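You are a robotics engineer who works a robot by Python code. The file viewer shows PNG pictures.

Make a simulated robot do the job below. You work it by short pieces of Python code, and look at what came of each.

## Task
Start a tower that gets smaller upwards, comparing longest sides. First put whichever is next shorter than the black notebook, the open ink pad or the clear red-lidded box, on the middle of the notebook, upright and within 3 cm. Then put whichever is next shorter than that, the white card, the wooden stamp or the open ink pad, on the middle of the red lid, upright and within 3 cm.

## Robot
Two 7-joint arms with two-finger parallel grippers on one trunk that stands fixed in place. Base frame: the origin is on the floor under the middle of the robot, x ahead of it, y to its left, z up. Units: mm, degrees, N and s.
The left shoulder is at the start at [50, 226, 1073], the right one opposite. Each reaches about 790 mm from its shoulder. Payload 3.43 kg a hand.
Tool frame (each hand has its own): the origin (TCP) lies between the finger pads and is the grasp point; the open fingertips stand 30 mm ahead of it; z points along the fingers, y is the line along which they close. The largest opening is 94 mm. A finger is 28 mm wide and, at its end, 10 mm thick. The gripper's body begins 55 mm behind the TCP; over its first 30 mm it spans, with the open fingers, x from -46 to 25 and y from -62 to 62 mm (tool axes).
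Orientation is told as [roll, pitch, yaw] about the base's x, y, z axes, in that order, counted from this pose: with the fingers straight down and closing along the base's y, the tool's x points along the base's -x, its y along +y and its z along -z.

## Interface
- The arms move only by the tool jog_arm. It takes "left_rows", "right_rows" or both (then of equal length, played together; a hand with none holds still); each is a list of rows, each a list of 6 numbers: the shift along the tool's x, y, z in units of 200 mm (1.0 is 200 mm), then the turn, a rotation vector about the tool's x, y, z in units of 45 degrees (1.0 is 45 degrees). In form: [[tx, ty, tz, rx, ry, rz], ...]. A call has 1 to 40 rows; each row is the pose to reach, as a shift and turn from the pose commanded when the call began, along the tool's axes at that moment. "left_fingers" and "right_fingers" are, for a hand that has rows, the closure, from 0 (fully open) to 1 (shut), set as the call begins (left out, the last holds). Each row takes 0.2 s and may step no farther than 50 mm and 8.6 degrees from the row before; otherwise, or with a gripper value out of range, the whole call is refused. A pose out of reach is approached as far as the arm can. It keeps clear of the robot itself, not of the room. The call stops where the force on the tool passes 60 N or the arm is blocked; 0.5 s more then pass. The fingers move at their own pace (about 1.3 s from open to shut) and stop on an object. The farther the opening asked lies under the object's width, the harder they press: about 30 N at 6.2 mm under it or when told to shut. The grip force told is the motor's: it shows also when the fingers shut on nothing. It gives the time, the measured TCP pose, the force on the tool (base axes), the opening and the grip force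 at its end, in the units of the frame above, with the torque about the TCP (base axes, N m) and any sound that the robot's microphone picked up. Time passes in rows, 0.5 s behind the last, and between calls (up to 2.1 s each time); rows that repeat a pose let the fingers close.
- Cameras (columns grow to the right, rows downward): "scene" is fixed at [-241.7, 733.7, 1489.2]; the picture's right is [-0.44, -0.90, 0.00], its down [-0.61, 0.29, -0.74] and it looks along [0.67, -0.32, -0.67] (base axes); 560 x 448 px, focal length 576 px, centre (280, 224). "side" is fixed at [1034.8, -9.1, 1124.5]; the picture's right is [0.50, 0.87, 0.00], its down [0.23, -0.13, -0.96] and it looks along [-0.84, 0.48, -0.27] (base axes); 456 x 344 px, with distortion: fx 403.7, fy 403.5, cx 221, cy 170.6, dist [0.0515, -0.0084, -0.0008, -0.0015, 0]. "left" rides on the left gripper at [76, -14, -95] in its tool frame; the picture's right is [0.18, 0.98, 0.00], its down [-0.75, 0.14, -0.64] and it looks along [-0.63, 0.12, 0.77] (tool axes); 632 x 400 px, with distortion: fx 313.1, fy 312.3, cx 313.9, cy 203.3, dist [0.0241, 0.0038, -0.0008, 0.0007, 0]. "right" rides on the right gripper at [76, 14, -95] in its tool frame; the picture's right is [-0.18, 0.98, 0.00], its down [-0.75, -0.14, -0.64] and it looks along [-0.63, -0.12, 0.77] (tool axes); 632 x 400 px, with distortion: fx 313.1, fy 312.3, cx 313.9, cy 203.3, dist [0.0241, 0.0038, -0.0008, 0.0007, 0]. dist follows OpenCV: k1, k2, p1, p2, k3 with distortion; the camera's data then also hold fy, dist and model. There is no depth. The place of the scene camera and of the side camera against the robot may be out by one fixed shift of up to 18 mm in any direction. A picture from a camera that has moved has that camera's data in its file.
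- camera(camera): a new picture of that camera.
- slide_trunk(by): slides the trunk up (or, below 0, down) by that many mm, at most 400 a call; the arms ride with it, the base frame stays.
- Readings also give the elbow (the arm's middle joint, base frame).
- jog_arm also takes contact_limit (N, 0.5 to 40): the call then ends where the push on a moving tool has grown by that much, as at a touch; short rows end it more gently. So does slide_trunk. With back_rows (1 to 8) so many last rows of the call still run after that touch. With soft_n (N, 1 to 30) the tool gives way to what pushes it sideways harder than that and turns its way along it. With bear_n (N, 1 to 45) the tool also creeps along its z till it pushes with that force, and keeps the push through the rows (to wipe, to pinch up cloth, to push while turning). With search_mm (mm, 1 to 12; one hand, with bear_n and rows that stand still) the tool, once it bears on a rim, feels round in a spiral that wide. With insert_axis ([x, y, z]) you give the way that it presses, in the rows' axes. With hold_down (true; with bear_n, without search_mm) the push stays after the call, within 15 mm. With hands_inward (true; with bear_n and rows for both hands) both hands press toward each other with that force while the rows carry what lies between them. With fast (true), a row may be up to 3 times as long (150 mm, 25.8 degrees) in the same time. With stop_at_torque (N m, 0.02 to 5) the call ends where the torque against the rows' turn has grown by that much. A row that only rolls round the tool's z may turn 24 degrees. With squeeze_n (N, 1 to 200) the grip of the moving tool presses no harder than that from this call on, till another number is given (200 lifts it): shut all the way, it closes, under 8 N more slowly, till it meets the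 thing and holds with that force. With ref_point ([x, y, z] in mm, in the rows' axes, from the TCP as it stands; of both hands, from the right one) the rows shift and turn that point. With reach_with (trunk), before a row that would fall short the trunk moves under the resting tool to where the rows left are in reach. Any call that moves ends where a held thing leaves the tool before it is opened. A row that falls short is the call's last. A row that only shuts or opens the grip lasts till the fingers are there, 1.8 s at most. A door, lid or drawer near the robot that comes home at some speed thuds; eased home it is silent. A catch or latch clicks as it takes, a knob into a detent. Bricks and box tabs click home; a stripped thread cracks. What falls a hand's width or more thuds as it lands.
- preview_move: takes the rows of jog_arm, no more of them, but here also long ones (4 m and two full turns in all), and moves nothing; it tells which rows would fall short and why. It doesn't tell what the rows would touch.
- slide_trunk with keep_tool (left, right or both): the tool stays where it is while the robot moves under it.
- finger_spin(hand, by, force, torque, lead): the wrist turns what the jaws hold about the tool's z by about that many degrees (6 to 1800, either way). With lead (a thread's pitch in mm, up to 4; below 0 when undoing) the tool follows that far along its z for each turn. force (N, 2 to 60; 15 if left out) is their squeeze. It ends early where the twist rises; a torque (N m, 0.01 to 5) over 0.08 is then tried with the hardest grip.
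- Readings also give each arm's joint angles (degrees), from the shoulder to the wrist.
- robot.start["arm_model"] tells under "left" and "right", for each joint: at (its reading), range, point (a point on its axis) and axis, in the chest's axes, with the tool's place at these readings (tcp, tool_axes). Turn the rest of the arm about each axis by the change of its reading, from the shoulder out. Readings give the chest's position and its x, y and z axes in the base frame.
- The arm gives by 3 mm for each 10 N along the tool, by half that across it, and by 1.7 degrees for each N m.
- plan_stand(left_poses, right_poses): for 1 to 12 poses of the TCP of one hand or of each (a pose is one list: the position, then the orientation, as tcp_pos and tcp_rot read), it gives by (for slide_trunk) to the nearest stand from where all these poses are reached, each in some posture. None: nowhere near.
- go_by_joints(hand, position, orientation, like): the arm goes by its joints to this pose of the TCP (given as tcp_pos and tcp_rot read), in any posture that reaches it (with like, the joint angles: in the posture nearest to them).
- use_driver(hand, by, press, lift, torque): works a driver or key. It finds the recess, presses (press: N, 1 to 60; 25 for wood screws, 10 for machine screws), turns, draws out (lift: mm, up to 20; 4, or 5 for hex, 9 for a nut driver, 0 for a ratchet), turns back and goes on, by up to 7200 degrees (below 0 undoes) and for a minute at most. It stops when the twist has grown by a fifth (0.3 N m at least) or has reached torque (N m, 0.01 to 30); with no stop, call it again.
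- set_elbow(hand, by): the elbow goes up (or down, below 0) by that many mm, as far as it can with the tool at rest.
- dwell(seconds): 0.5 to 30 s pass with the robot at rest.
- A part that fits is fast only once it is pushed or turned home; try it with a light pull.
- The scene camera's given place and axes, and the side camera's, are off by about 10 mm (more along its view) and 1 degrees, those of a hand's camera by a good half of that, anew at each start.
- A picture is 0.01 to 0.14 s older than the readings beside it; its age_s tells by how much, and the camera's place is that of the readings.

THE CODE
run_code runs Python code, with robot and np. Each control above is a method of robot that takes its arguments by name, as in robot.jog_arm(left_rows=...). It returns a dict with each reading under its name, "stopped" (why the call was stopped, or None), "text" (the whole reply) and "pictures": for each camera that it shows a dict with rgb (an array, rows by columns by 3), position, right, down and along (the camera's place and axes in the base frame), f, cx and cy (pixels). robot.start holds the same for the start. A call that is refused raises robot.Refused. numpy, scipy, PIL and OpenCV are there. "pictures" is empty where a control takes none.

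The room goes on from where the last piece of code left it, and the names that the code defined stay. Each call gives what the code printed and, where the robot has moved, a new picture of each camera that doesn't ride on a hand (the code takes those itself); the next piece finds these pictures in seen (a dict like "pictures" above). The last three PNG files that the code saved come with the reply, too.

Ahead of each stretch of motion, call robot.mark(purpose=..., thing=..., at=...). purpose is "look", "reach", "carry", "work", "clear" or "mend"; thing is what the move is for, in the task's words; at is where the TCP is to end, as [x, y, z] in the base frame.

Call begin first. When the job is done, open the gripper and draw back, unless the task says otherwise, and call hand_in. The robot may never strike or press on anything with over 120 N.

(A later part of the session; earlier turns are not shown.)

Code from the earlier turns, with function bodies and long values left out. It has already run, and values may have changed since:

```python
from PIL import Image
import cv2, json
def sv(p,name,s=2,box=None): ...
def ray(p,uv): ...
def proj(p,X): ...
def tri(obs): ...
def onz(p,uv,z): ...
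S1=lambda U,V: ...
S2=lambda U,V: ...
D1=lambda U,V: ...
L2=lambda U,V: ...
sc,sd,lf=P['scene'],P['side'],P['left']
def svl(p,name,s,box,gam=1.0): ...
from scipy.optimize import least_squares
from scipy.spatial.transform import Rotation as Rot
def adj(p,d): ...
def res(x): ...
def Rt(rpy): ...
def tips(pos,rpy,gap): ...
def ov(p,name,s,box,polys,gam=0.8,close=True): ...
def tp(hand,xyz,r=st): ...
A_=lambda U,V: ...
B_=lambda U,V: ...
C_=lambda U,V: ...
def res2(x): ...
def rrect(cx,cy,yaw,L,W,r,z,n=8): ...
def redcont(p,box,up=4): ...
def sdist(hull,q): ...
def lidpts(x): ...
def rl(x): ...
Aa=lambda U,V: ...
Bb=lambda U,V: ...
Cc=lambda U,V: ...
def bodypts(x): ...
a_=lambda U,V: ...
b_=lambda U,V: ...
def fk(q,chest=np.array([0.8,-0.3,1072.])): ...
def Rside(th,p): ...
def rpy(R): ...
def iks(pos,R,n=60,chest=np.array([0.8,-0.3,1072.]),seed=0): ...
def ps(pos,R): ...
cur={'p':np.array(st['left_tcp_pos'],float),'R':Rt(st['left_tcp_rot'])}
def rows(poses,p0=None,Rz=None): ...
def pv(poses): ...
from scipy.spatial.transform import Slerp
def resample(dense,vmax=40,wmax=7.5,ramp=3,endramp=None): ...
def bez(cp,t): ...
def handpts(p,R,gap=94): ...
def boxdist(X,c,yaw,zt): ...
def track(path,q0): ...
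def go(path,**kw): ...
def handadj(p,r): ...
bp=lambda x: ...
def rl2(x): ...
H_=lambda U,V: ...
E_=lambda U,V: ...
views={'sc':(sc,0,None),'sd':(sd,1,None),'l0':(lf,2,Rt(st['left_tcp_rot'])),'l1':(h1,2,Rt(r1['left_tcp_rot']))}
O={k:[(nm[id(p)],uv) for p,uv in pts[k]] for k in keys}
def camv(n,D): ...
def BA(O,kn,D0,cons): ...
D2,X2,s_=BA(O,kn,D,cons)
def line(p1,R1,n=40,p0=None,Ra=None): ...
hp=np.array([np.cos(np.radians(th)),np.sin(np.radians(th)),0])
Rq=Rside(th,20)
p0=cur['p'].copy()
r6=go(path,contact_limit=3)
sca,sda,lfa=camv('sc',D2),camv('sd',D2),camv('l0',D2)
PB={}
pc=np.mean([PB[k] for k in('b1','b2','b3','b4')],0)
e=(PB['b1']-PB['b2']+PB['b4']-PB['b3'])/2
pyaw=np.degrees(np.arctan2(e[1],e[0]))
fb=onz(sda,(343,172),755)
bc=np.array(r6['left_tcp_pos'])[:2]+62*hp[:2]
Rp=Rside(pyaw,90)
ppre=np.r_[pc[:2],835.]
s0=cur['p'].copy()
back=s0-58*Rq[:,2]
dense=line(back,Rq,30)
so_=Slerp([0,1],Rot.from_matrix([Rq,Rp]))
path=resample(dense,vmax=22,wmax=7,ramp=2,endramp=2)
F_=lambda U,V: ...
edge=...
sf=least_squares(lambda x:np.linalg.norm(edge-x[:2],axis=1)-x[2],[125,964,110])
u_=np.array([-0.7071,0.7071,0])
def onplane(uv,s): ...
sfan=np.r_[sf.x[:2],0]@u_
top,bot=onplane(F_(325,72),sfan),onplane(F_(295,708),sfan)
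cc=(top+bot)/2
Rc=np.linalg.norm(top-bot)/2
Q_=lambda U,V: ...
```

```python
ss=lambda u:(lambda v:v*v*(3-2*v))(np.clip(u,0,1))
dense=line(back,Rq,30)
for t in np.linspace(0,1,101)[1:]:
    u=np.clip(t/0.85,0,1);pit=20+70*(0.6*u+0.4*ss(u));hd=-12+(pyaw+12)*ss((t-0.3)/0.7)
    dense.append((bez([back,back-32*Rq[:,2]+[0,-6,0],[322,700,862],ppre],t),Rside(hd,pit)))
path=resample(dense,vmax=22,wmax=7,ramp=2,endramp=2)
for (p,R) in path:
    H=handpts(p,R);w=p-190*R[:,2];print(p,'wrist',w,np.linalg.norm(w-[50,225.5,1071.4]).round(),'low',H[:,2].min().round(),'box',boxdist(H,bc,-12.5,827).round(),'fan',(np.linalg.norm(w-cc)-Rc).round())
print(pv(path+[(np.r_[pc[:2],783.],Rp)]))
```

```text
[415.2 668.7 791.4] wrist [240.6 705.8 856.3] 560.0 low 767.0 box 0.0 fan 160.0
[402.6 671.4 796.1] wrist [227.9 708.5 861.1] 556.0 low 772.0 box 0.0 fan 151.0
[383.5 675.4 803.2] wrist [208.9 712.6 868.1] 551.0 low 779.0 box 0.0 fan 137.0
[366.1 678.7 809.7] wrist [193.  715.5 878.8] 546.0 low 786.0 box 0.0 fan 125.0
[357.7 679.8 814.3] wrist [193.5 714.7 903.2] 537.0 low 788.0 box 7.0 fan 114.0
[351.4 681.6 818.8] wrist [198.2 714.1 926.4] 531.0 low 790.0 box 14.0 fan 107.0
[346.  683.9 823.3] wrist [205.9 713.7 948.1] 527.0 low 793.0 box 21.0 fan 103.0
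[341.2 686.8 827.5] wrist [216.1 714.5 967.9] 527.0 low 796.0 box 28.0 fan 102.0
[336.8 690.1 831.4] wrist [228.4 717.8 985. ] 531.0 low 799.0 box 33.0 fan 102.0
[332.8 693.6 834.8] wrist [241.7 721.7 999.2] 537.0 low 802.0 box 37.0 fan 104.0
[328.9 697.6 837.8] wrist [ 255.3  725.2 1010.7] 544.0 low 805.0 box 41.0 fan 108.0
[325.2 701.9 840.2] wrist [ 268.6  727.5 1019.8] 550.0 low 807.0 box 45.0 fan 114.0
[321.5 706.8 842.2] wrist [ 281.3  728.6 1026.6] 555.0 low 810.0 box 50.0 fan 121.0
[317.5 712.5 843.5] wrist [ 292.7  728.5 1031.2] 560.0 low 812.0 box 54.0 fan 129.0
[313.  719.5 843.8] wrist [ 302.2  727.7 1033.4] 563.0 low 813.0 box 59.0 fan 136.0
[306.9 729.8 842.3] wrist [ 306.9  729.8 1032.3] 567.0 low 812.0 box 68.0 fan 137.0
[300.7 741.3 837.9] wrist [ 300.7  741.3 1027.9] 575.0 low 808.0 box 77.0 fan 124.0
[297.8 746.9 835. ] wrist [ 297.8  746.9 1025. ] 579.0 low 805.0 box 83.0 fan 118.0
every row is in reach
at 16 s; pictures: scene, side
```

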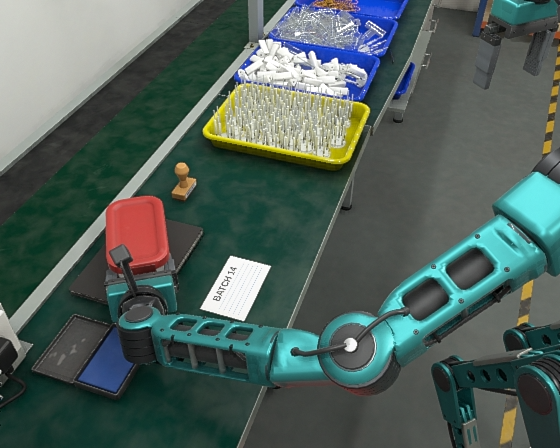

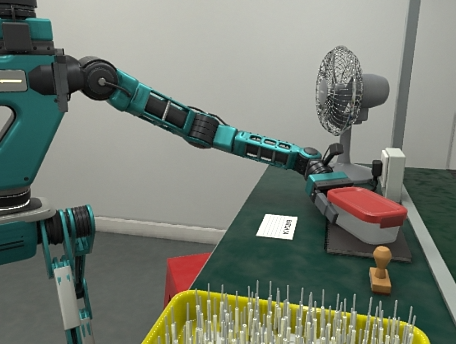

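```python
back2=s0-64*Rq[:,2]
robot.mark(purpose='clear',thing='the clear red-lidded box',at=[float(v) for v in back2])
r7=go([(s0,Rq)]*2+resample(line(back2,Rq),vmax=22,ramp=2,endramp=0),left_fingers=0)
if r7['stopped'] is None and r7['left_finger_gap']>92:
    dense=[(back2,Rq)]
    for t in np.linspace(0,1,101)[1:]:
        u=np.clip(t/0.85,0,1);pit=20+70*(0.6*u+0.4*ss(u));hd=-12+(pyaw+12)*ss((t-0.3)/0.7)
        dense.append((bez([back2,back-34*Rq[:,2]+[0,-6,0],[322,700,862],ppre],t),Rside(hd,pit)))
    path=resample(dense,vmax=22,wmax=7,ramp=1,endramp=2)
    robot.mark(purpose='reach',thing='the open ink pad',at=[float(v) for v in ppre])
    r8=go(path)
    h8=robot.camera(camera='left')['pictures']['left']
    views['l8']=(h8,2,Rt(r8['left_tcp_rot']))
    ov(camv('l8',D2),'h8.png',2,(0,0,632,400),[np.array([PB[k] for k in('b1','b2','b3','b4')]),np.array([PB['l1'],PB['l2']])])
    sd8=robot.camera(camera='side')['pictures']['side'];sc8=robot.camera(camera='scene')['pictures']['scene']
    sv(sd8,'b.png',5,(240,35,430,285))
```

```text
time: 17.5
left_tcp_pos: [363.0, 679.5, 812.2]
left_tcp_rot: [-0.3, 70.2, 167.5]
left_contact_force: [-0.5, 0.5, -0.6]
left_moment: [0.0, 0.05, -0.01]
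left_finger_gap: 93.8
left_gripper_force: 0.1
left_joint angles: [-25.9, 60.5, 34.0, 56.1, 138.4, -57.1, 89.9]
left_elbow: [3.6, 494.3, 936.3]
left joints allow a turn about the tool's z of: [270.0, -90.0]
trunk travel left (down, up): [-100.0, 167.0]
chest position: [-0.1, -0.1, 1071.4]
stopped None
time: 20.6
left_tcp_pos: [299.1, 746.6, 834.9]
left_tcp_rot: [0.2, 0.0, 134.5]
left_contact_force: [-0.5, 0.9, -0.6]
left_moment: [0.02, 0.01, 0.04]
left_finger_gap: 93.8
left_gripper_force: 0.0
left_joint angles: [-63.9, 101.3, 31.9, 37.2, 119.5, -75.5, 86.6]
left_elbow: [121.2, 521.8, 1089.5]
left joints allow a turn about the tool's z of: [260.0, -90.0]
trunk travel left (down, up): [-100.0, 167.0]
chest position: [-0.4, -0.1, 1074.0]
stopped None
at 21 s; pictures: scene, side, h8.png, b.png
```

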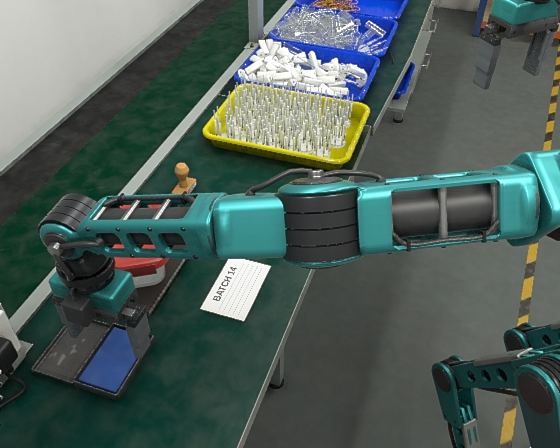

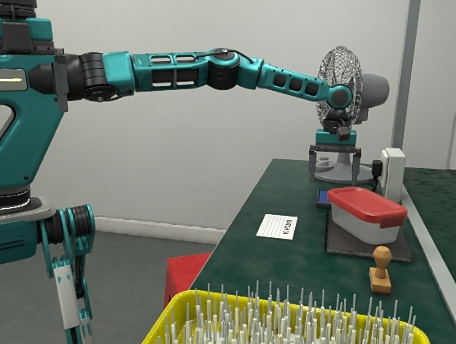

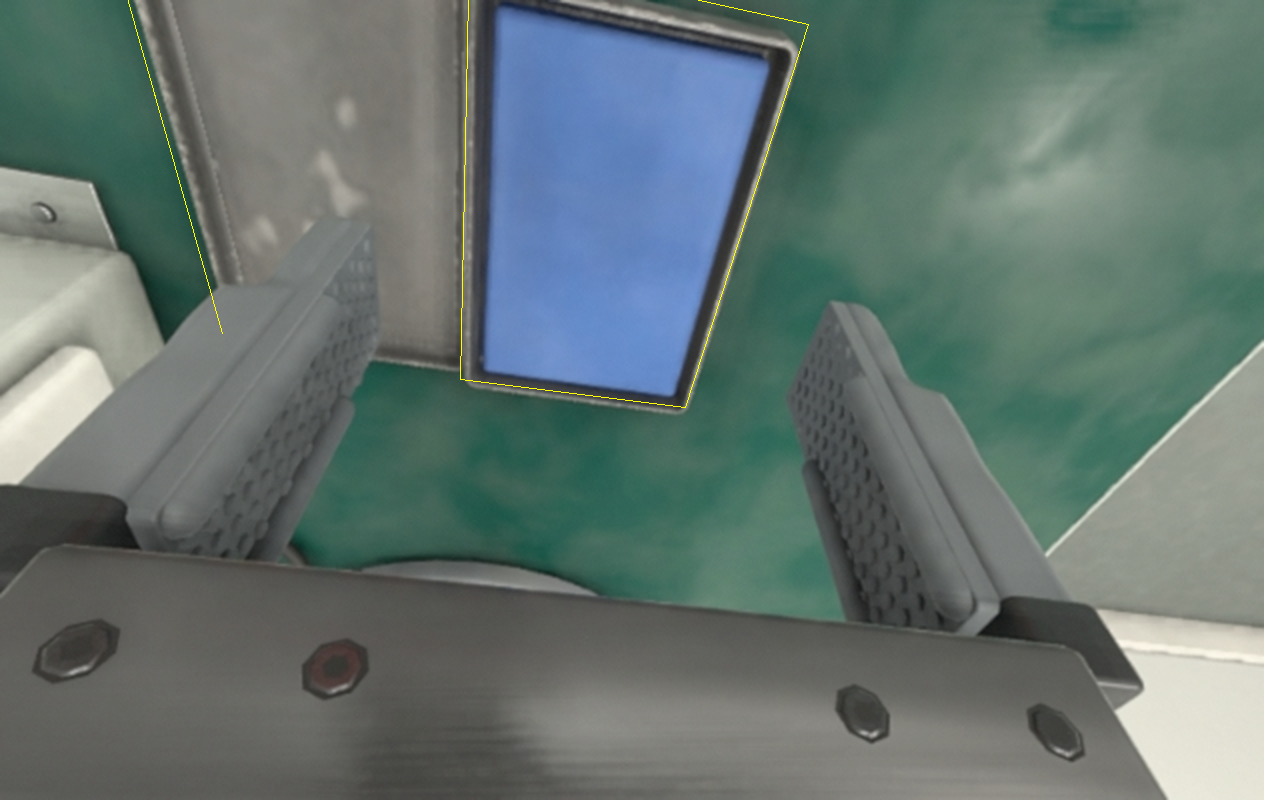

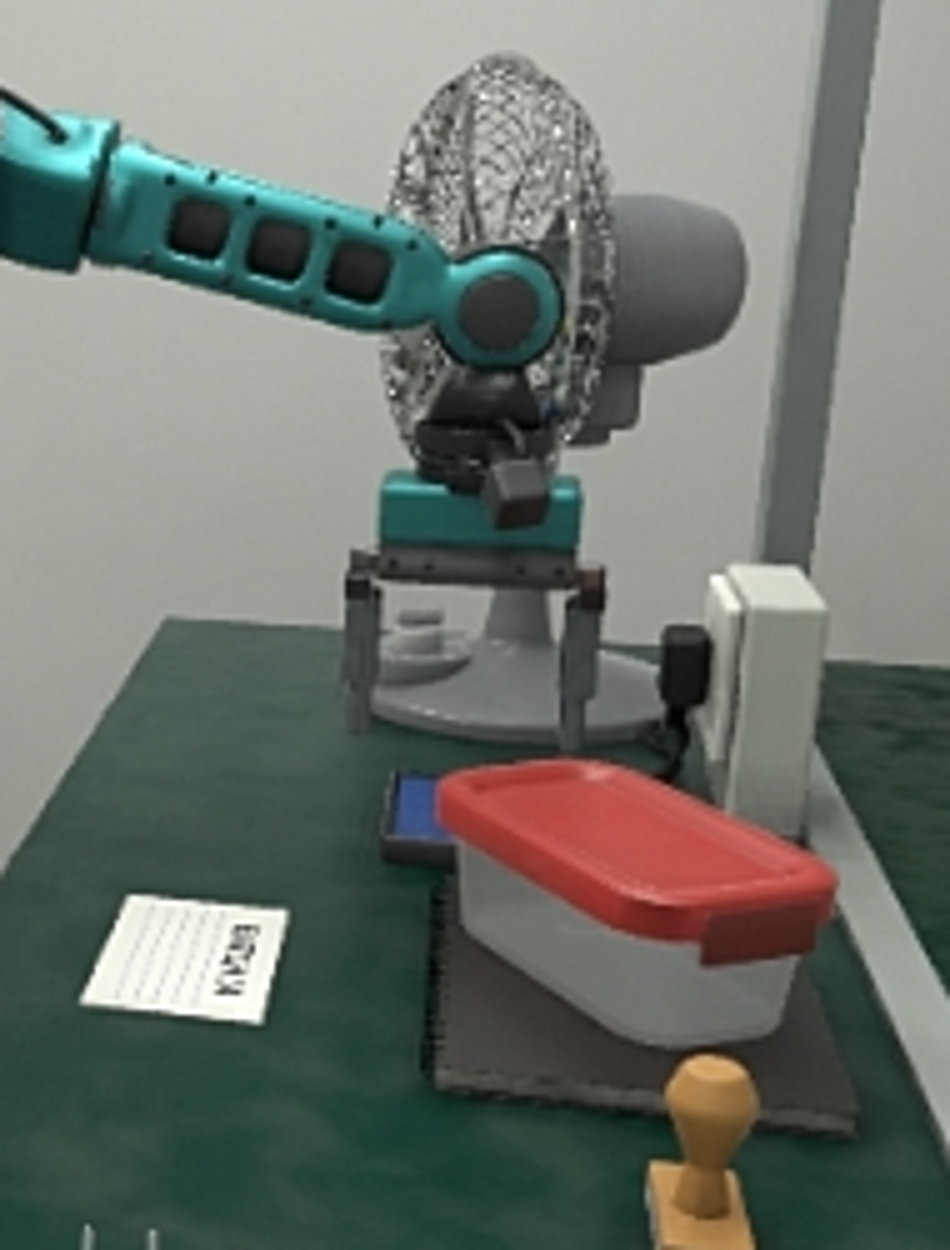

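```python
svl(h8,'a.png',7,(170,0,330,140),0.8)
svl(h8,'b.png',10,(180,130,300,210),0.8)
h8a=camv('l8',D2)
bl=[onz(h8a,(u/2,v/2),761.3) for u,v in[(497,5),(769,57),(674,398),(484,371)]]
print(np.array(bl),np.mean(bl,0))
for k,uv in zip(['blue far -y','blue near -y','blue near +y','blue far +y'],[(497,5),(769,57),(674,398),(484,371)]):
    print(k,*tri([(camv(n,D2),q) for n,q in O[k]]+[(h8a,(uv[0]/2,uv[1]/2))]))
```

```text
[[351.5 735.5 761.3]
 [309.9 692.4 761.3]
 [238.2 761.6 761.3]
 [281.6 804.8 761.3]] [295.3 748.6 761.3]
blue far -y [353.1 734.7 761.7] [0.3, 1.5, 0.4, 1.7]
blue near -y [310.3 691.  761.5] [1.2, 0.6, 1.1, 1.5]
blue near +y [239.7 761.2 761.3] [0.7, 1.2, 1.2]
blue far +y [283.4 804.4 762. ] [1.0, 1.1, 1.4]
at 21 s; pictures: a.png, b.png
```

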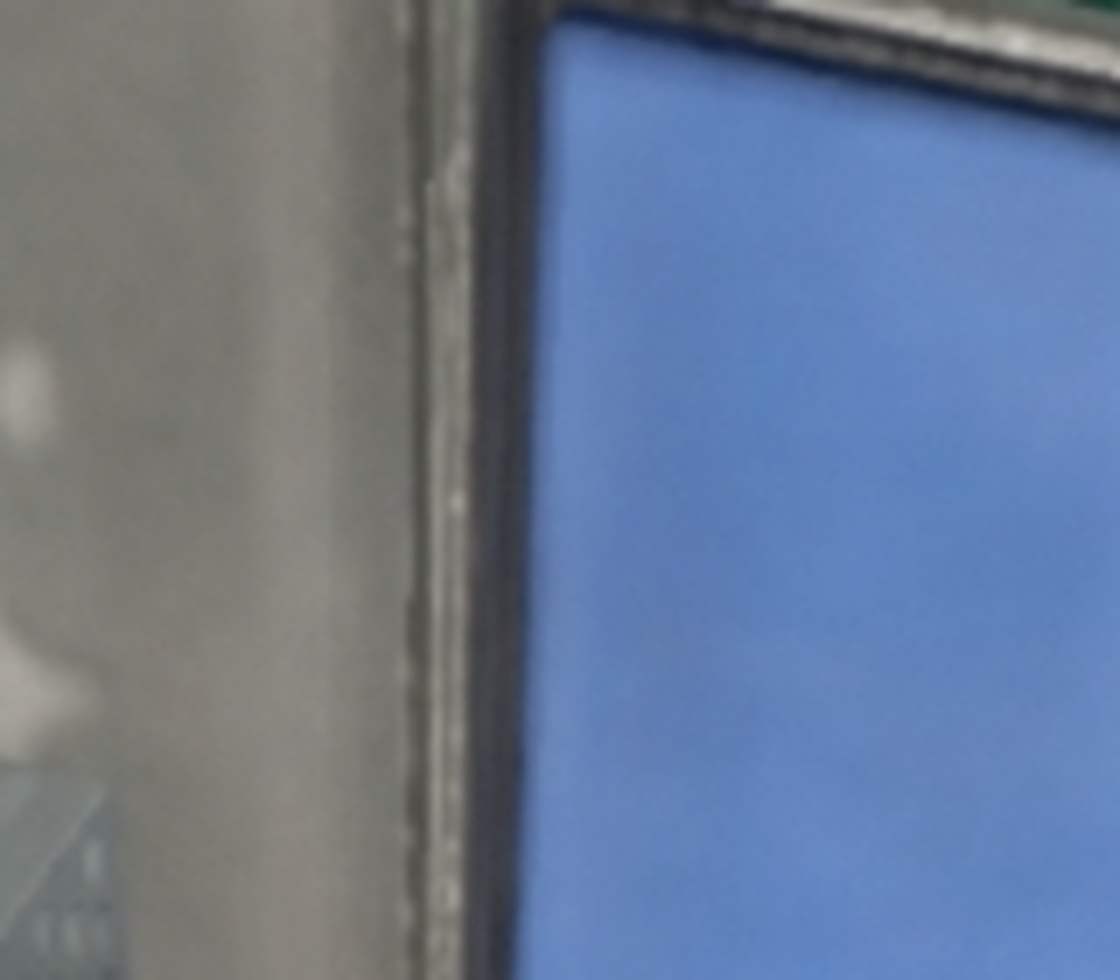

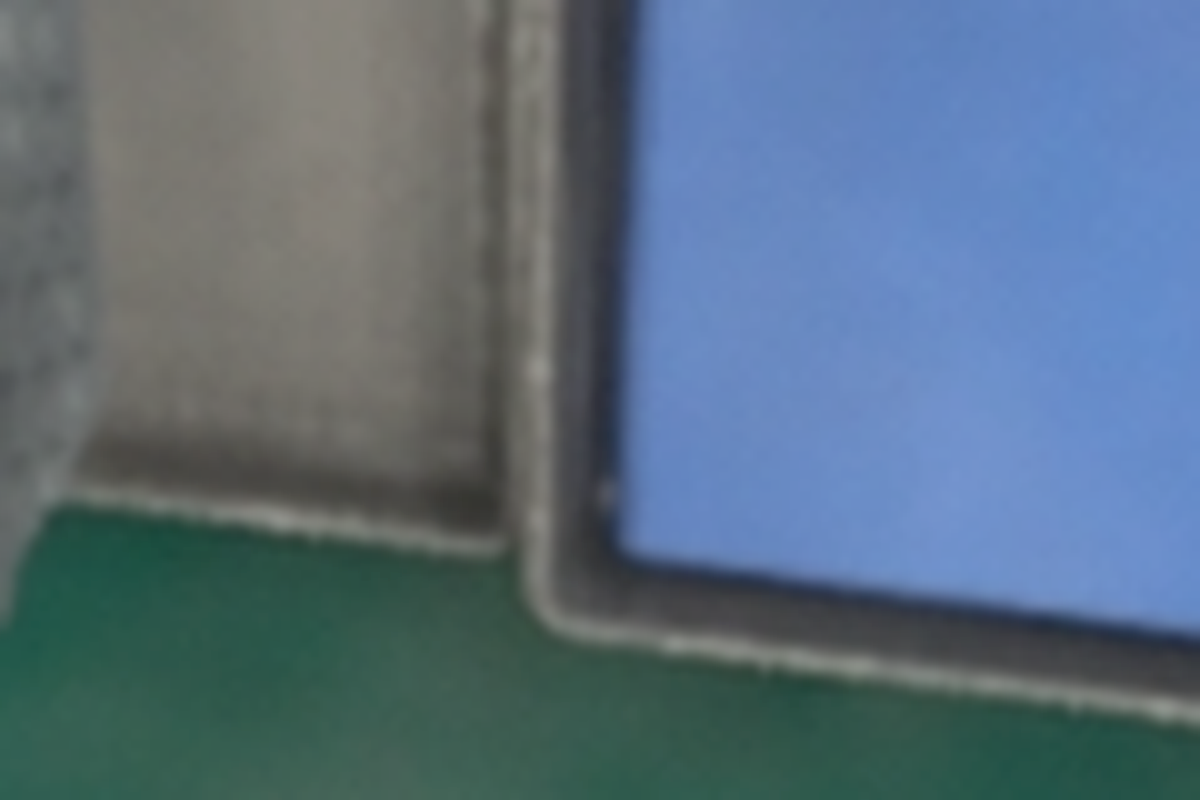

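```python
pg=np.array([295.6,748.2]);Rp=Rside(-44.7,90)
zs=[831,826,821,816,811,806,801,796,792,789.5,787.5,786,784.5,783.3,782.2,781.2,780.2]
p0=cur['p'].copy()
path=[(np.r_[p0[:2]+(pg-p0[:2])*min(1,(i+1)/5),z],Rp) for i,z in enumerate(zs)]
print(pv(path))
robot.mark(purpose='reach',thing='the open ink pad',at=[float(pg[0]),float(pg[1]),784.])
r9=go(path,contact_limit=3,left_fingers=0.08)
h9=robot.camera(camera='left')['pictures']['left'];sv(h9,'h9.png',2)
sc9=robot.camera(camera='scene')['pictures']['scene'];svl(sc9,'a.png',7,(20,280,170,410),0.7)
```

```text
left hand would fall short: row 8, 9, 10, 11, 12, 13, 14, 15, 16, 17 (row 8: joint 1 at its end (1 is at the shoulder); short by 3.0 mm and 0.0 degrees; another posture of the arm reaches the last pose; with reach_with the robot looks for a place from which the rows are in reach)
time: 22.9
left_tcp_pos: [295.0, 745.3, 796.5]
left_tcp_rot: [-0.3, -0.4, 135.1]
left_contact_force: [-0.5, -0.2, -0.4]
left_moment: [-0.04, 0.01, 0.01]
left_finger_gap: 87.0
left_gripper_force: 0.0
left_joint angles: [-64.9, 112.7, -8.8, 36.8, 163.8, -63.4, 75.5]
left_elbow: [162.3, 505.0, 1101.8]
left hand out of reach, approached as far as the arm can: row 9 (row 9: joint 1, 5 at its end (1 is at the shoulder); short by 5.0 mm and 0.0 degrees)
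left joints allow a turn about the tool's z of: [250.0, -90.0]
trunk travel left (down, up): [-100.0, 167.0]
chest position: [-0.1, 0.3, 1069.4]
stopped None
at 23 s; pictures: scene, side, h9.png, a.png
```

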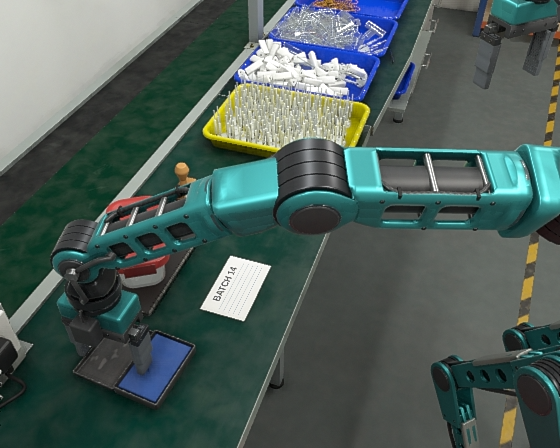

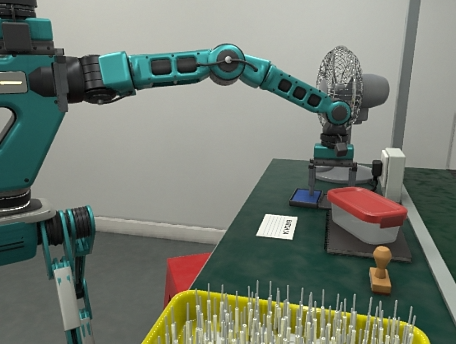

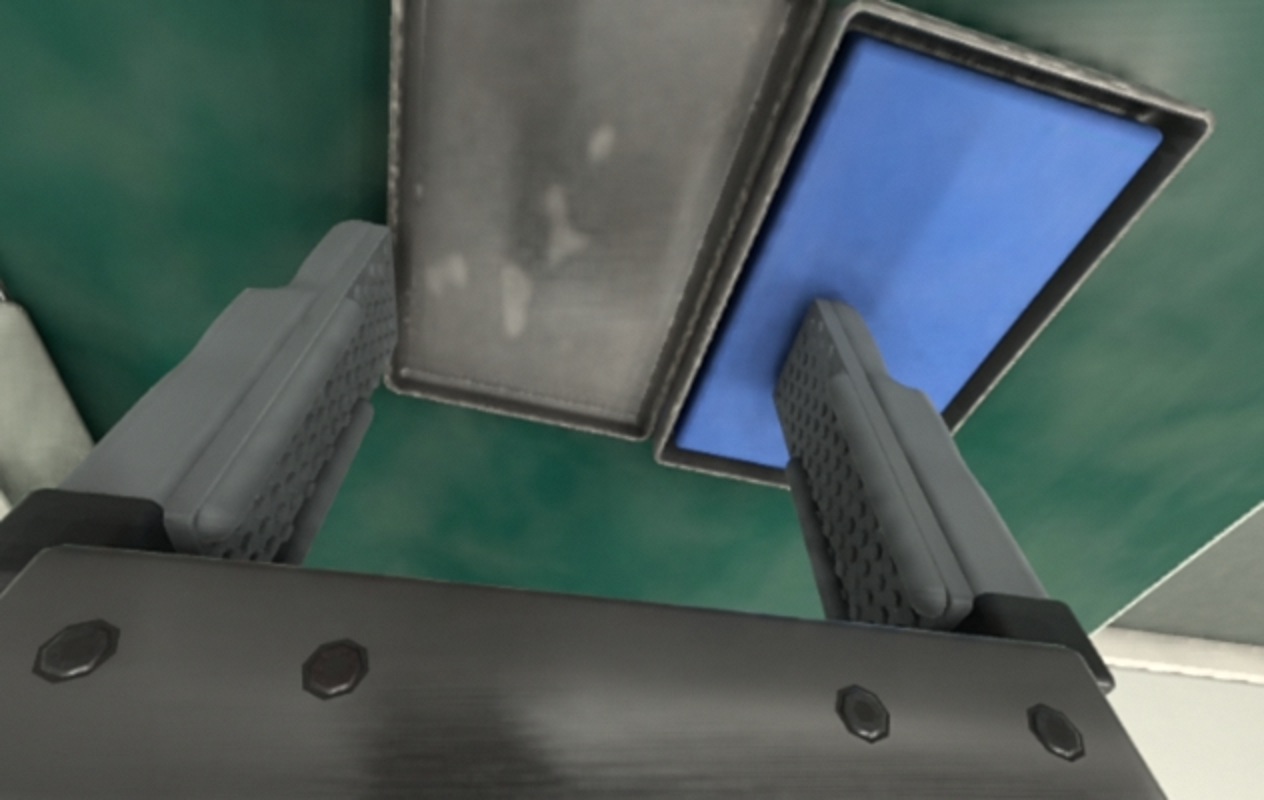

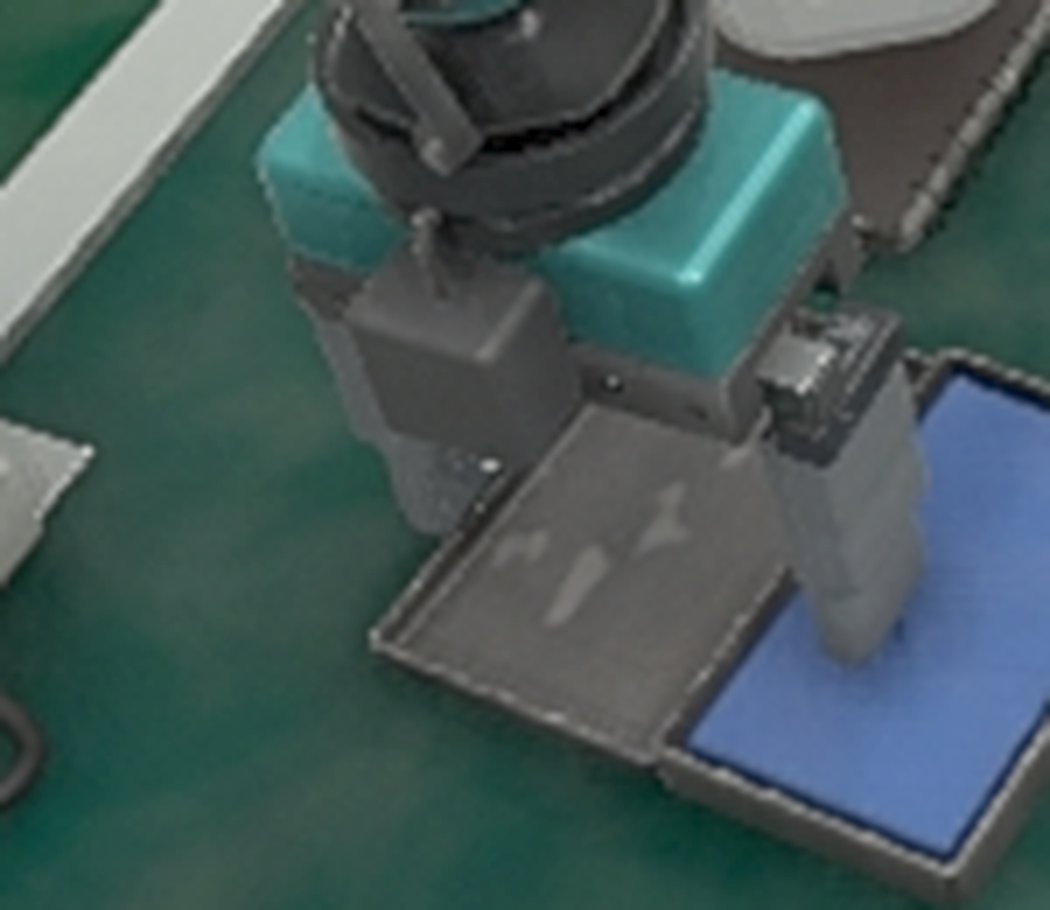

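```python
print(r9['text'])
views['l9']=(h9,2,Rt(r9['left_tcp_rot']));h9a=camv('l9',D2)
sc9=robot.camera(camera='scene')['pictures']['scene'];sd9=robot.camera(camera='side')['pictures']['side']
h9b=robot.camera(camera='left')['pictures']['left']
print(np.abs(h9b['rgb'].astype(int)-h9['rgb']).mean())
svl(sc9,'a.png',8,(55,305,205,420),0.7)
svl(sd9,'b.png',11,(275,135,375,225),0.7)
sv(h9b,'h9.png',2)
```

```text
time: 22.9
left_tcp_pos: [295.0, 745.3, 796.5]
left_tcp_rot: [-0.3, -0.4, 135.1]
left_contact_force: [-0.5, -0.2, -0.4]
left_moment: [-0.04, 0.01, 0.01]
left_finger_gap: 87.0
left_gripper_force: 0.0
left_joint angles: [-64.9, 112.7, -8.8, 36.8, 163.8, -63.4, 75.5]
left_elbow: [162.3, 505.0, 1101.8]
left hand out of reach, approached as far as the arm can: row 9 (row 9: joint 1, 5 at its end (1 is at the shoulder); short by 5.0 mm and 0.0 degrees)
right_tcp_pos: [344.1, 51.8, 1064.4]
right_tcp_rot: [0.1, 0.0, 0.1]
right_contact_force: [0.5, 0.7, -0.1]
right_moment: [0.0, 0.05, 0.02]
right_finger_gap: 93.9
right_gripper_force: 0.1
right_joint angles: [116.1, 6.1, -83.0, 92.0, -63.5, 98.0, -90.6]
right_elbow: [322.0, -235.2, 1202.3]
left joints allow a turn about the tool's z of: [250.0, -90.0]
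trunk travel left (down, up): [-100.0, 167.0]
chest position: [-0.1, 0.3, 1069.4]
chest axes: [[1.0, 0.0, -0.0001], [0.0, 1.0, 0.0], [0.0001, 0.0, 1.0]]
5.723337289029536
at 23 s; pictures: a.png, b.png, h9.png
```

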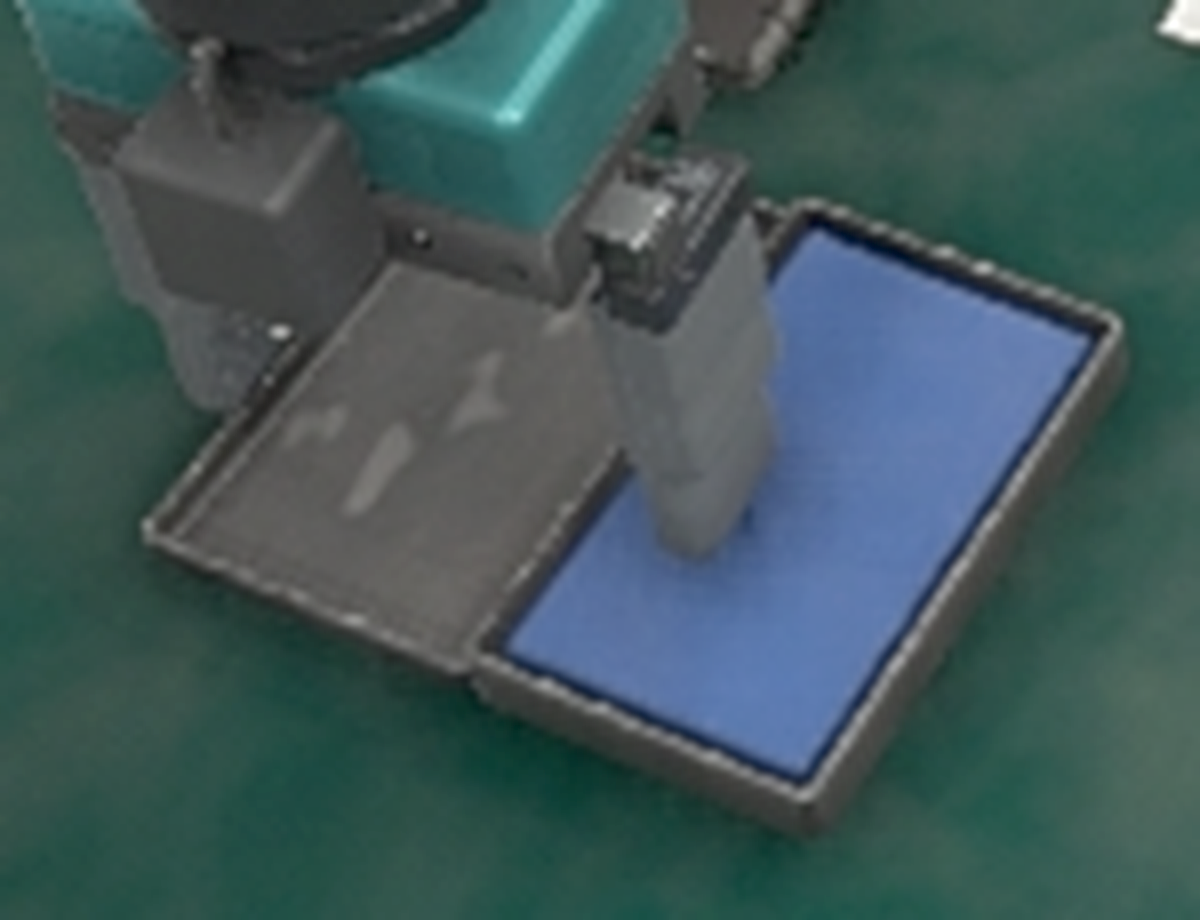

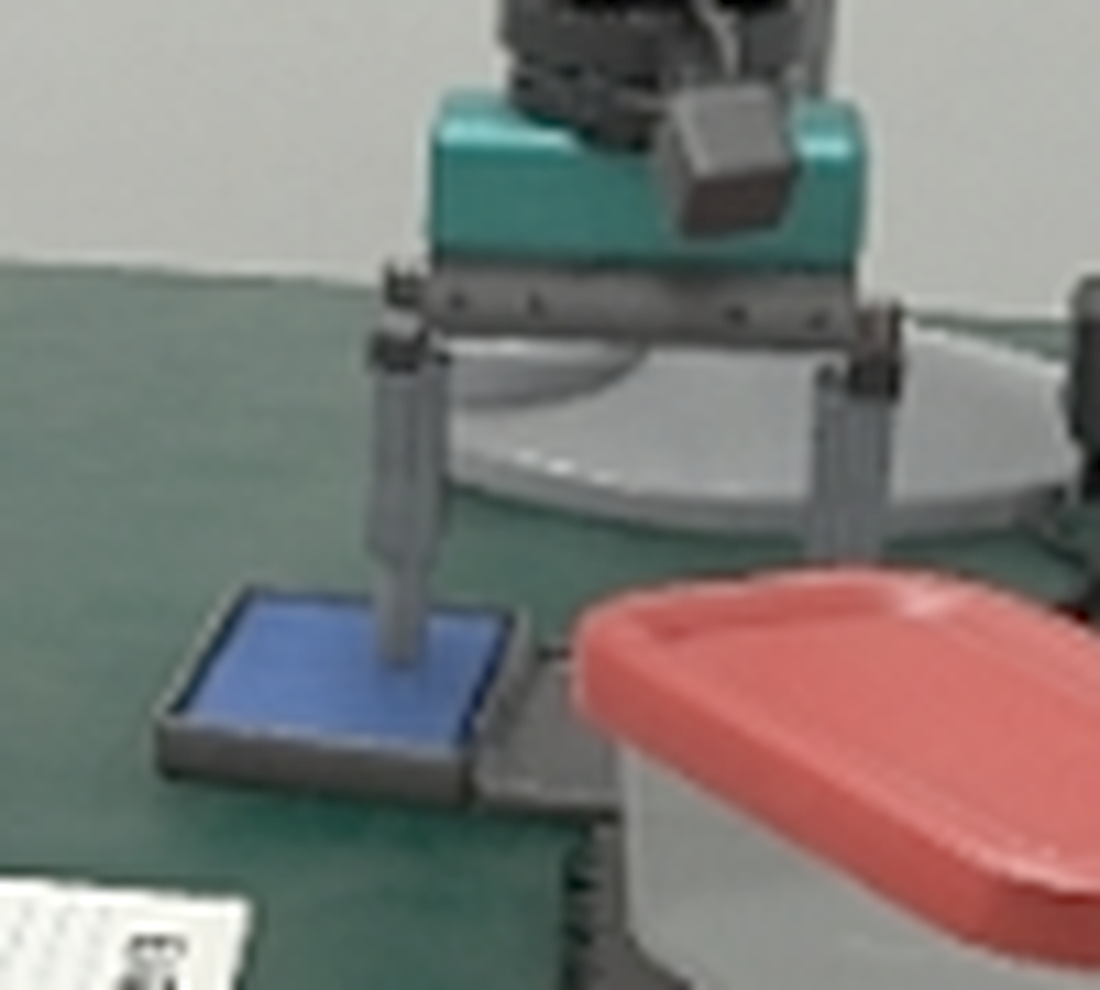

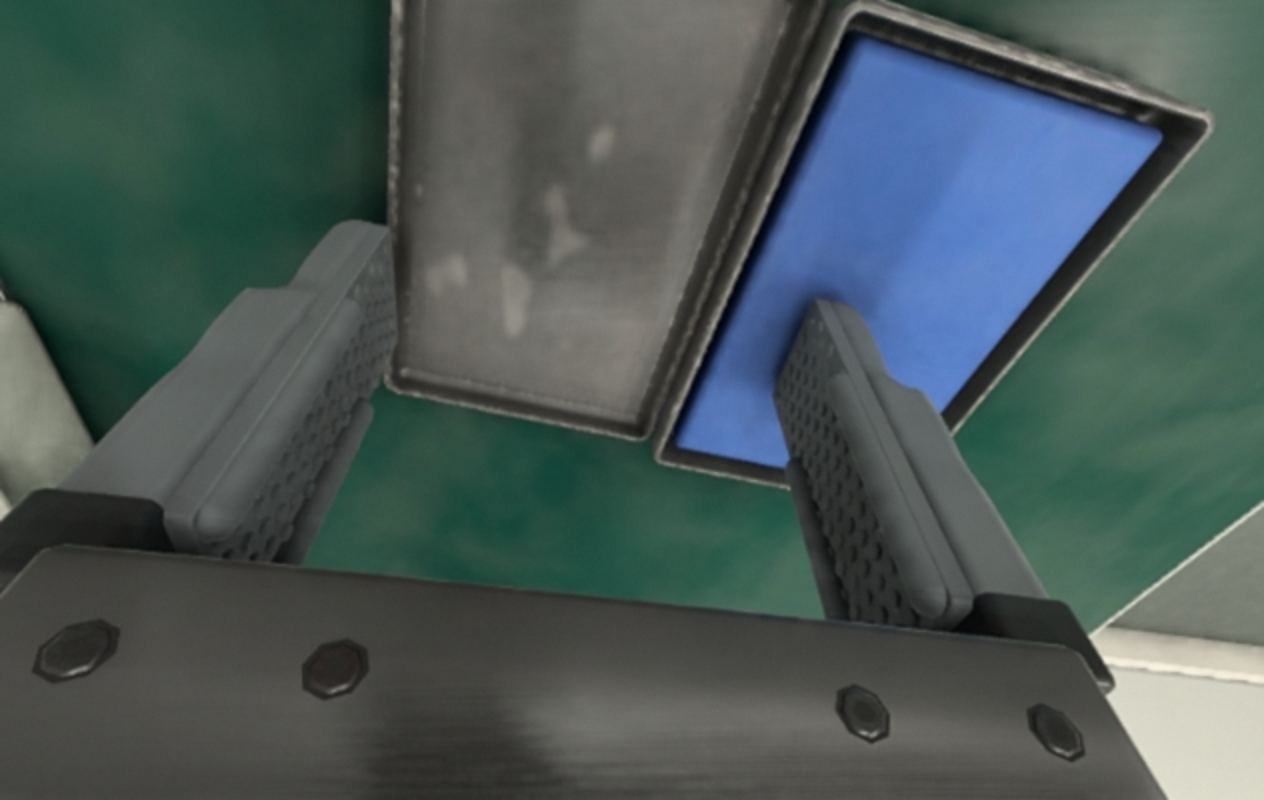

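```python
M={'bn-':[54.5,-36,13],'bn+':[-54.5,-36,13],'bf-':[54.5,36,13],'bf+':[-54.5,36,13],'lf+':[-54.5,108,6],'lf-':[54.5,108,6],
   'un-':[49.7,-31,11],'un+':[-49.7,-31,11],'uf-':[49.7,31,11],'uf+':[-49.7,31,11]}
s9=lambda U,V:(55+U/8,305+V/8);d9=lambda U,V:(275+U/11,135+V/11);k9=lambda U,V:(U/2,V/2)
ob=[(sca,k,s9(*q),.5) for k,q in {'bn-':(1122,318),'bn+':(812,802),'bf-':(803,197),'bf+':(468,657),'lf+':(141,528),'uf-':(818,230),'un-':(1090,340),'un+':(800,778),'uf+':(508,642)}.items()]
ob+=[(h9a,k,k9(*q),1.5) for k,q in {'bn-':(1218,120),'bf+':(654,461),'lf+':(383,387),'uf-':(858,37),'un-':(1163,131),'uf+':(676,447)}.items()]
ob+=[(sda,k,d9(*q),.6) for k,q in {'bn-':(155,720),'bn+':(245,587),'bf+':(522,612),'bf-':(470,765)}.items()]
def padpt(x,m): return Rot.from_euler('xyz',x[3:],degrees=True).apply(m)+x[:3]
def fitpad(ob,x0):
    s=least_squares(lambda x:np.concatenate([(proj(p,padpt(x,M[k]))[0]-uv)/sg for p,k,uv,sg in ob]),x0);return s
for name,o in(('all',ob),('hand',ob[9:15]),('fixed',ob[:9]+ob[15:])):
    s=fitpad(o,[250,700,750,0,0,-45]);print(name,s.x,np.abs(s.fun).max().round(1),{k:padpt(s.x,M[k]).round(1).tolist() for k in('bn-','bn+','lf-','lf+')})
px=fitpad(ob,[250,700,750,0,0,-45]).x
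Rpad=Rot.from_euler('xyz',px[3:],degrees=True)
for t in tips(np.array(r9['left_tcp_pos']),r9['left_tcp_rot'],87): print(Rpad.inv().apply(t-px[:3]))
```

```text
all [257.2 699.2 749.6   0.4   1.3 -49.8] 5.1 {'bn-': [265.1, 634.0, 761.2], 'bn+': [194.7, 717.2, 763.6], 'lf-': [374.9, 727.2, 755.2], 'lf+': [304.5, 810.4, 757.6]}
hand [255.1 700.1 746.8  -0.1   1.1 -49.8] 1.1 {'bn-': [262.9, 635.0, 758.9], 'bn+': [192.6, 718.3, 760.9], 'lf-': [372.8, 728.0, 751.7], 'lf+': [302.5, 811.3, 753.7]}
fixed [259.1 697.  749.5  -0.1   0.1 -49.9] 1.6 {'bn-': [266.7, 632.2, 762.5], 'bn+': [196.4, 715.5, 762.6], 'lf-': [376.8, 725.0, 755.2], 'lf+': [306.5, 808.3, 755.3]}
[[-29.1 101.1  15.8]
 [ -1.2 103.4  16.2]
 [ -2.  113.4  16.2]
 [-29.9 111.   15.8]]
[[-21.7  14.4  16.1]
 [  6.2  16.7  16.6]
 [  7.1   6.8  16.6]
 [-20.8   4.4  16.2]]
at 23 s; pictures: none, as the robot has not moved
```

```python
def diffim(a,b,name,s=2):
    A=cv2.GaussianBlur(a['rgb'].astype(np.float32),(0,0),0.8);B=cv2.GaussianBlur(b['rgb'].astype(np.float32),(0,0),0.8)
    d=np.clip(np.abs(A-B*A.mean()/B.mean()).max(2)*3,0,255).astype(np.uint8);Image.fromarray(d).resize((d.shape[1]*s,d.shape[0]*s)).save(name)
diffim(sd8,sd9,'a.png');diffim(sc8,sc9,'b.png')
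cur['p']=np.array(r9['left_tcp_pos'],float);cur['R']=Rt(r9['left_tcp_rot'])
chest=np.array(r9['chest position'],float);q9=np.array(r9['left_joint angles'],float)
print('fk check',fk(q9,chest)[0])
pg=np.array([256.3,699.4]);Rp=Rside(-49.8,90);ppre=np.r_[pg,840.]
so=iks(ppre,Rp,150,chest)
for q in sorted([q for q in so if q[5]<0],key=lambda q:(q[1]>90,q[0])):
    tr=[fk(q9+(q-q9)*t,chest) for t in np.linspace(0,1,31)]
    low=min(handpts(a,b)[:,2].min() for a,b,_ in tr);bx=min(boxdist(handpts(a,b),bc,-12.5,828) for a,b,_ in tr)
    fan=min(np.linalg.norm(c[5]-cc)-Rc for a,b,c in tr)
    dev=max(np.linalg.norm(a-(tr[0][0]+(ppre-tr[0][0])*t)) for (a,b,c),t in zip(tr,np.linspace(0,1,31)))
    print(q.round(),'elbow',tr[-1][2][3].round(),'low',low.round(),'box',bx.round(),'fan',fan.round(),'dev',dev.round())
```

```text
fk check [295.5 746.6 797.7]
[-65.  79.  64.  68.  86. -87.  98.] elbow [  17.  528. 1044.] low 716.0 box 60.0 fan 118.0 dev 81.0
[-55.  78.  58.  68.  83. -90.  98.] elbow [  18.  527. 1034.] low 723.0 box 61.0 fan 118.0 dev 73.0
[-54.  78.  57.  68.  82. -90.  98.] elbow [  18.  526. 1032.] low 724.0 box 62.0 fan 118.0 dev 72.0
[-29.  73.  46.  68.  70. -98.  96.] elbow [ 25. 520. 996.] low 739.0 box 70.0 fan 114.0 dev 57.0
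[ -16.   68.   43.   68.   61. -104.   93.] elbow [ 36. 513. 970.] low 745.0 box 76.0 fan 110.0 dev 52.0
[  -6.   64.   43.   68.   50. -109.   90.] elbow [ 52. 504. 946.] low 749.0 box 77.0 fan 106.0 dev 50.0
[   3.   59.   44.   68.   38. -114.   84.] elbow [ 73. 493. 926.] low 753.0 box 77.0 fan 102.0 dev 48.0
[   5.   58.   45.   68.   37. -114.   84.] elbow [ 76. 492. 924.] low 753.0 box 77.0 fan 101.0 dev 47.0
[   6.   58.   45.   68.   35. -115.   83.] elbow [ 80. 490. 921.] low 754.0 box 77.0 fan 101.0 dev 47.0
[  49.   38.   68.   68.  -37. -114.   44.] elbow [228. 426. 924.] low 767.0 box 77.0 fan 92.0 dev 71.0
[  50.   37.   69.   68.  -39. -114.   43.] elbow [231. 425. 926.] low 767.0 box 77.0 fan 92.0 dev 74.0
[  50.   37.   69.   68.  -39. -114.   43.] elbow [231. 425. 926.] low 767.0 box 77.0 fan 92.0 dev 74.0
[  50.   37.   69.   68.  -39. -114.   43.] elbow [231. 425. 926.] low 767.0 box 77.0 fan 92.0 dev 74.0
[  57.   35.   74.   68.  -50. -109.   38.] elbow [252. 417. 945.] low 767.0 box 77.0 fan 93.0 dev 99.0
[  58.   35.   75.   68.  -51. -108.   37.] elbow [255. 416. 949.] low 767.0 box 77.0 fan 93.0 dev 103.0
[  62.   34.   78.   68.  -57. -106.   35.] elbow [265. 413. 962.] low 767.0 box 77.0 fan 92.0 dev 119.0
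[  64.   34.   79.   68.  -59. -104.   34.] elbow [268. 412. 967.] low 767.0 box 77.0 fan 90.0 dev 125.0
[  68.   33.   82.   68.  -64. -102.   33.] elbow [276. 410. 980.] low 767.0 box 77.0 fan 86.0 dev 140.0
[  69.   33.   82.   68.  -66. -100.   32.] elbow [278. 409. 984.] low 767.0 box 77.0 fan 85.0 dev 146.0
[ 73.  33.  86.  68. -72. -97.  31.] elbow [ 285.  407. 1001.] low 767.0 box 76.0 fan 80.0 dev 165.0
[ 74.  33.  86.  68. -72. -97.  31.] elbow [ 285.  407. 1002.] low 767.0 box 76.0 fan 80.0 dev 166.0
[ 79.  33.  90.  68. -79. -92.  30.] elbow [ 290.  407. 1023.] low 767.0 box 75.0 fan 74.0 dev 190.0
[ 79.  33.  90.  68. -79. -92.  30.] elbow [ 291.  407. 1023.] low 767.0 box 75.0 fan 74.0 dev 191.0
[ 80.  33.  91.  68. -81. -91.  29.] elbow [ 291.  407. 1029.] low 767.0 box 74.0 fan 73.0 dev 197.0
[ 82.  33.  92.  68. -83. -90.  29.] elbow [ 292.  407. 1033.] low 767.0 box 74.0 fan 71.0 dev 203.0
[ 84.  33.  93.  68. -85. -88.  29.] elbow [ 293.  407. 1042.] low 767.0 box 74.0 fan 69.0 dev 213.0
[ 88.  33.  97.  68. -91. -84.  29.] elbow [ 293.  409. 1059.] low 767.0 box 73.0 fan 63.0 dev 234.0
[  99.   35.  104.   68. -104.  -75.   30.] elbow [ 287.  415. 1101.] low 767.0 box 72.0 fan 53.0 dev 287.0
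[  99.   35.  105.   68. -105.  -75.   30.] elbow [ 286.  415. 1102.] low 767.0 box 72.0 fan 53.0 dev 290.0
[ 102.   35.  106.   68. -108.  -73.   31.] elbow [ 283.  417. 1111.] low 767.0 box 72.0 fan 50.0 dev 302.0
[ 103.   36.  107.   68. -110.  -72.   31.] elbow [ 281.  419. 1117.] low 767.0 box 72.0 fan 49.0 dev 310.0
[ 106.   37.  109.   68. -114.  -69.   32.] elbow [ 276.  422. 1127.] low 767.0 box 72.0 fan 47.0 dev 325.0
[ 111.   38.  113.   68. -121.  -66.   34.] elbow [ 266.  427. 1142.] low 767.0 box 72.0 fan 44.0 dev 349.0
[ 113.   39.  114.   68. -124.  -64.   36.] elbow [ 261.  430. 1150.] low 767.0 box 71.0 fan 43.0 dev 362.0
[ 117.   40.  117.   68. -130.  -61.   38.] elbow [ 251.  435. 1162.] low 767.0 box 70.0 fan 43.0 dev 384.0
[ 118.   40.  117.   68. -132.  -60.   39.] elbow [ 248.  437. 1163.] low 767.0 box 71.0 fan 42.0 dev 388.0
[ 118.   41.  117.   68. -132.  -60.   39.] elbow [ 248.  437. 1164.] low 767.0 box 71.0 fan 42.0 dev 388.0
[ 122.   42.  120.   68. -138.  -58.   42.] elbow [ 237.  443. 1173.] low 767.0 box 71.0 fan 41.0 dev 408.0
[ -57.  137.  -59.   68. -141.  -57.   43.] elbow [ 233.  445. 1176.] low 764.0 box 4.0 fan 118.0 dev 298.0
[ -57.  137.  -59.   68. -141.  -57.   43.] elbow [ 232.  445. 1177.] low 764.0 box 4.0 fan 118.0 dev 298.0
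[ -56.  137.  -59.   68. -143.  -57.   44.] elbow [ 229.  446. 1179.] low 764.0 box 5.0 fan 118.0 dev 298.0
[ -46.  132.  -53.   68. -161.  -52.   53.] elbow [ 195.  463. 1194.] low 765.0 box 10.0 fan 118.0 dev 306.0
[ -44.  131.  -52.   68. -163.  -52.   54.] elbow [ 191.  465. 1196.] low 765.0 box 10.0 fan 118.0 dev 307.0
[ -44.  131.  -52.   68. -164.  -52.   54.] elbow [ 191.  465. 1196.] low 765.0 box 10.0 fan 118.0 dev 307.0
[ -44.  131.  -52.   68. -164.  -52.   55.] elbow [ 190.  465. 1196.] low 765.0 box 10.0 fan 118.0 dev 307.0
[ -8. 113. -43.  68. 137. -58.  87.] elbow [  78.  511. 1171.] low 767.0 box 77.0 fan 118.0 dev 11.0
[ -3. 111. -43.  68. 132. -60.  89.] elbow [  70.  515. 1164.] low 767.0 box 77.0 fan 118.0 dev 14.0
[ -1. 110. -43.  68. 130. -61.  90.] elbow [  66.  516. 1160.] low 767.0 box 77.0 fan 117.0 dev 15.0
[  1. 109. -44.  68. 129. -62.  90.] elbow [  63.  517. 1158.] low 767.0 box 77.0 fan 116.0 dev 17.0
[  2. 109. -44.  68. 127. -63.  91.] elbow [  61.  518. 1155.] low 767.0 box 77.0 fan 114.0 dev 18.0
[  4. 108. -45.  68. 126. -63.  91.] elbow [  59.  519. 1153.] low 767.0 box 77.0 fan 113.0 dev 19.0
[ 11. 106. -47.  68. 120. -66.  93.] elbow [  49.  522. 1141.] low 767.0 box 77.0 fan 108.0 dev 26.0
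[ 24. 103. -53.  68. 113. -70.  95.] elbow [  38.  525. 1125.] low 767.0 box 77.0 fan 99.0 dev 37.0
[ 28. 103. -55.  68. 112. -71.  96.] elbow [  36.  526. 1120.] low 767.0 box 77.0 fan 96.0 dev 41.0
[ 29. 103. -56.  68. 111. -71.  96.] elbow [  35.  526. 1119.] low 767.0 box 77.0 fan 95.0 dev 42.0
[ 30. 103. -56.  68. 111. -71.  96.] elbow [  35.  526. 1118.] low 767.0 box 77.0 fan 95.0 dev 42.0
[ 55. 100. -73.  68. 102. -76.  98.] elbow [  24.  528. 1095.] low 767.0 box 77.0 fan 78.0 dev 66.0
[ 75.  99. -87.  68.  97. -80.  98.] elbow [  21.  529. 1078.] low 767.0 box 77.0 fan 65.0 dev 85.0
[ 91. 100. -99.  68.  93. -83.  99.] elbow [  18.  529. 1066.] low 767.0 box 77.0 fan 56.0 dev 100.0
at 23 s; pictures: a.png, b.png
```

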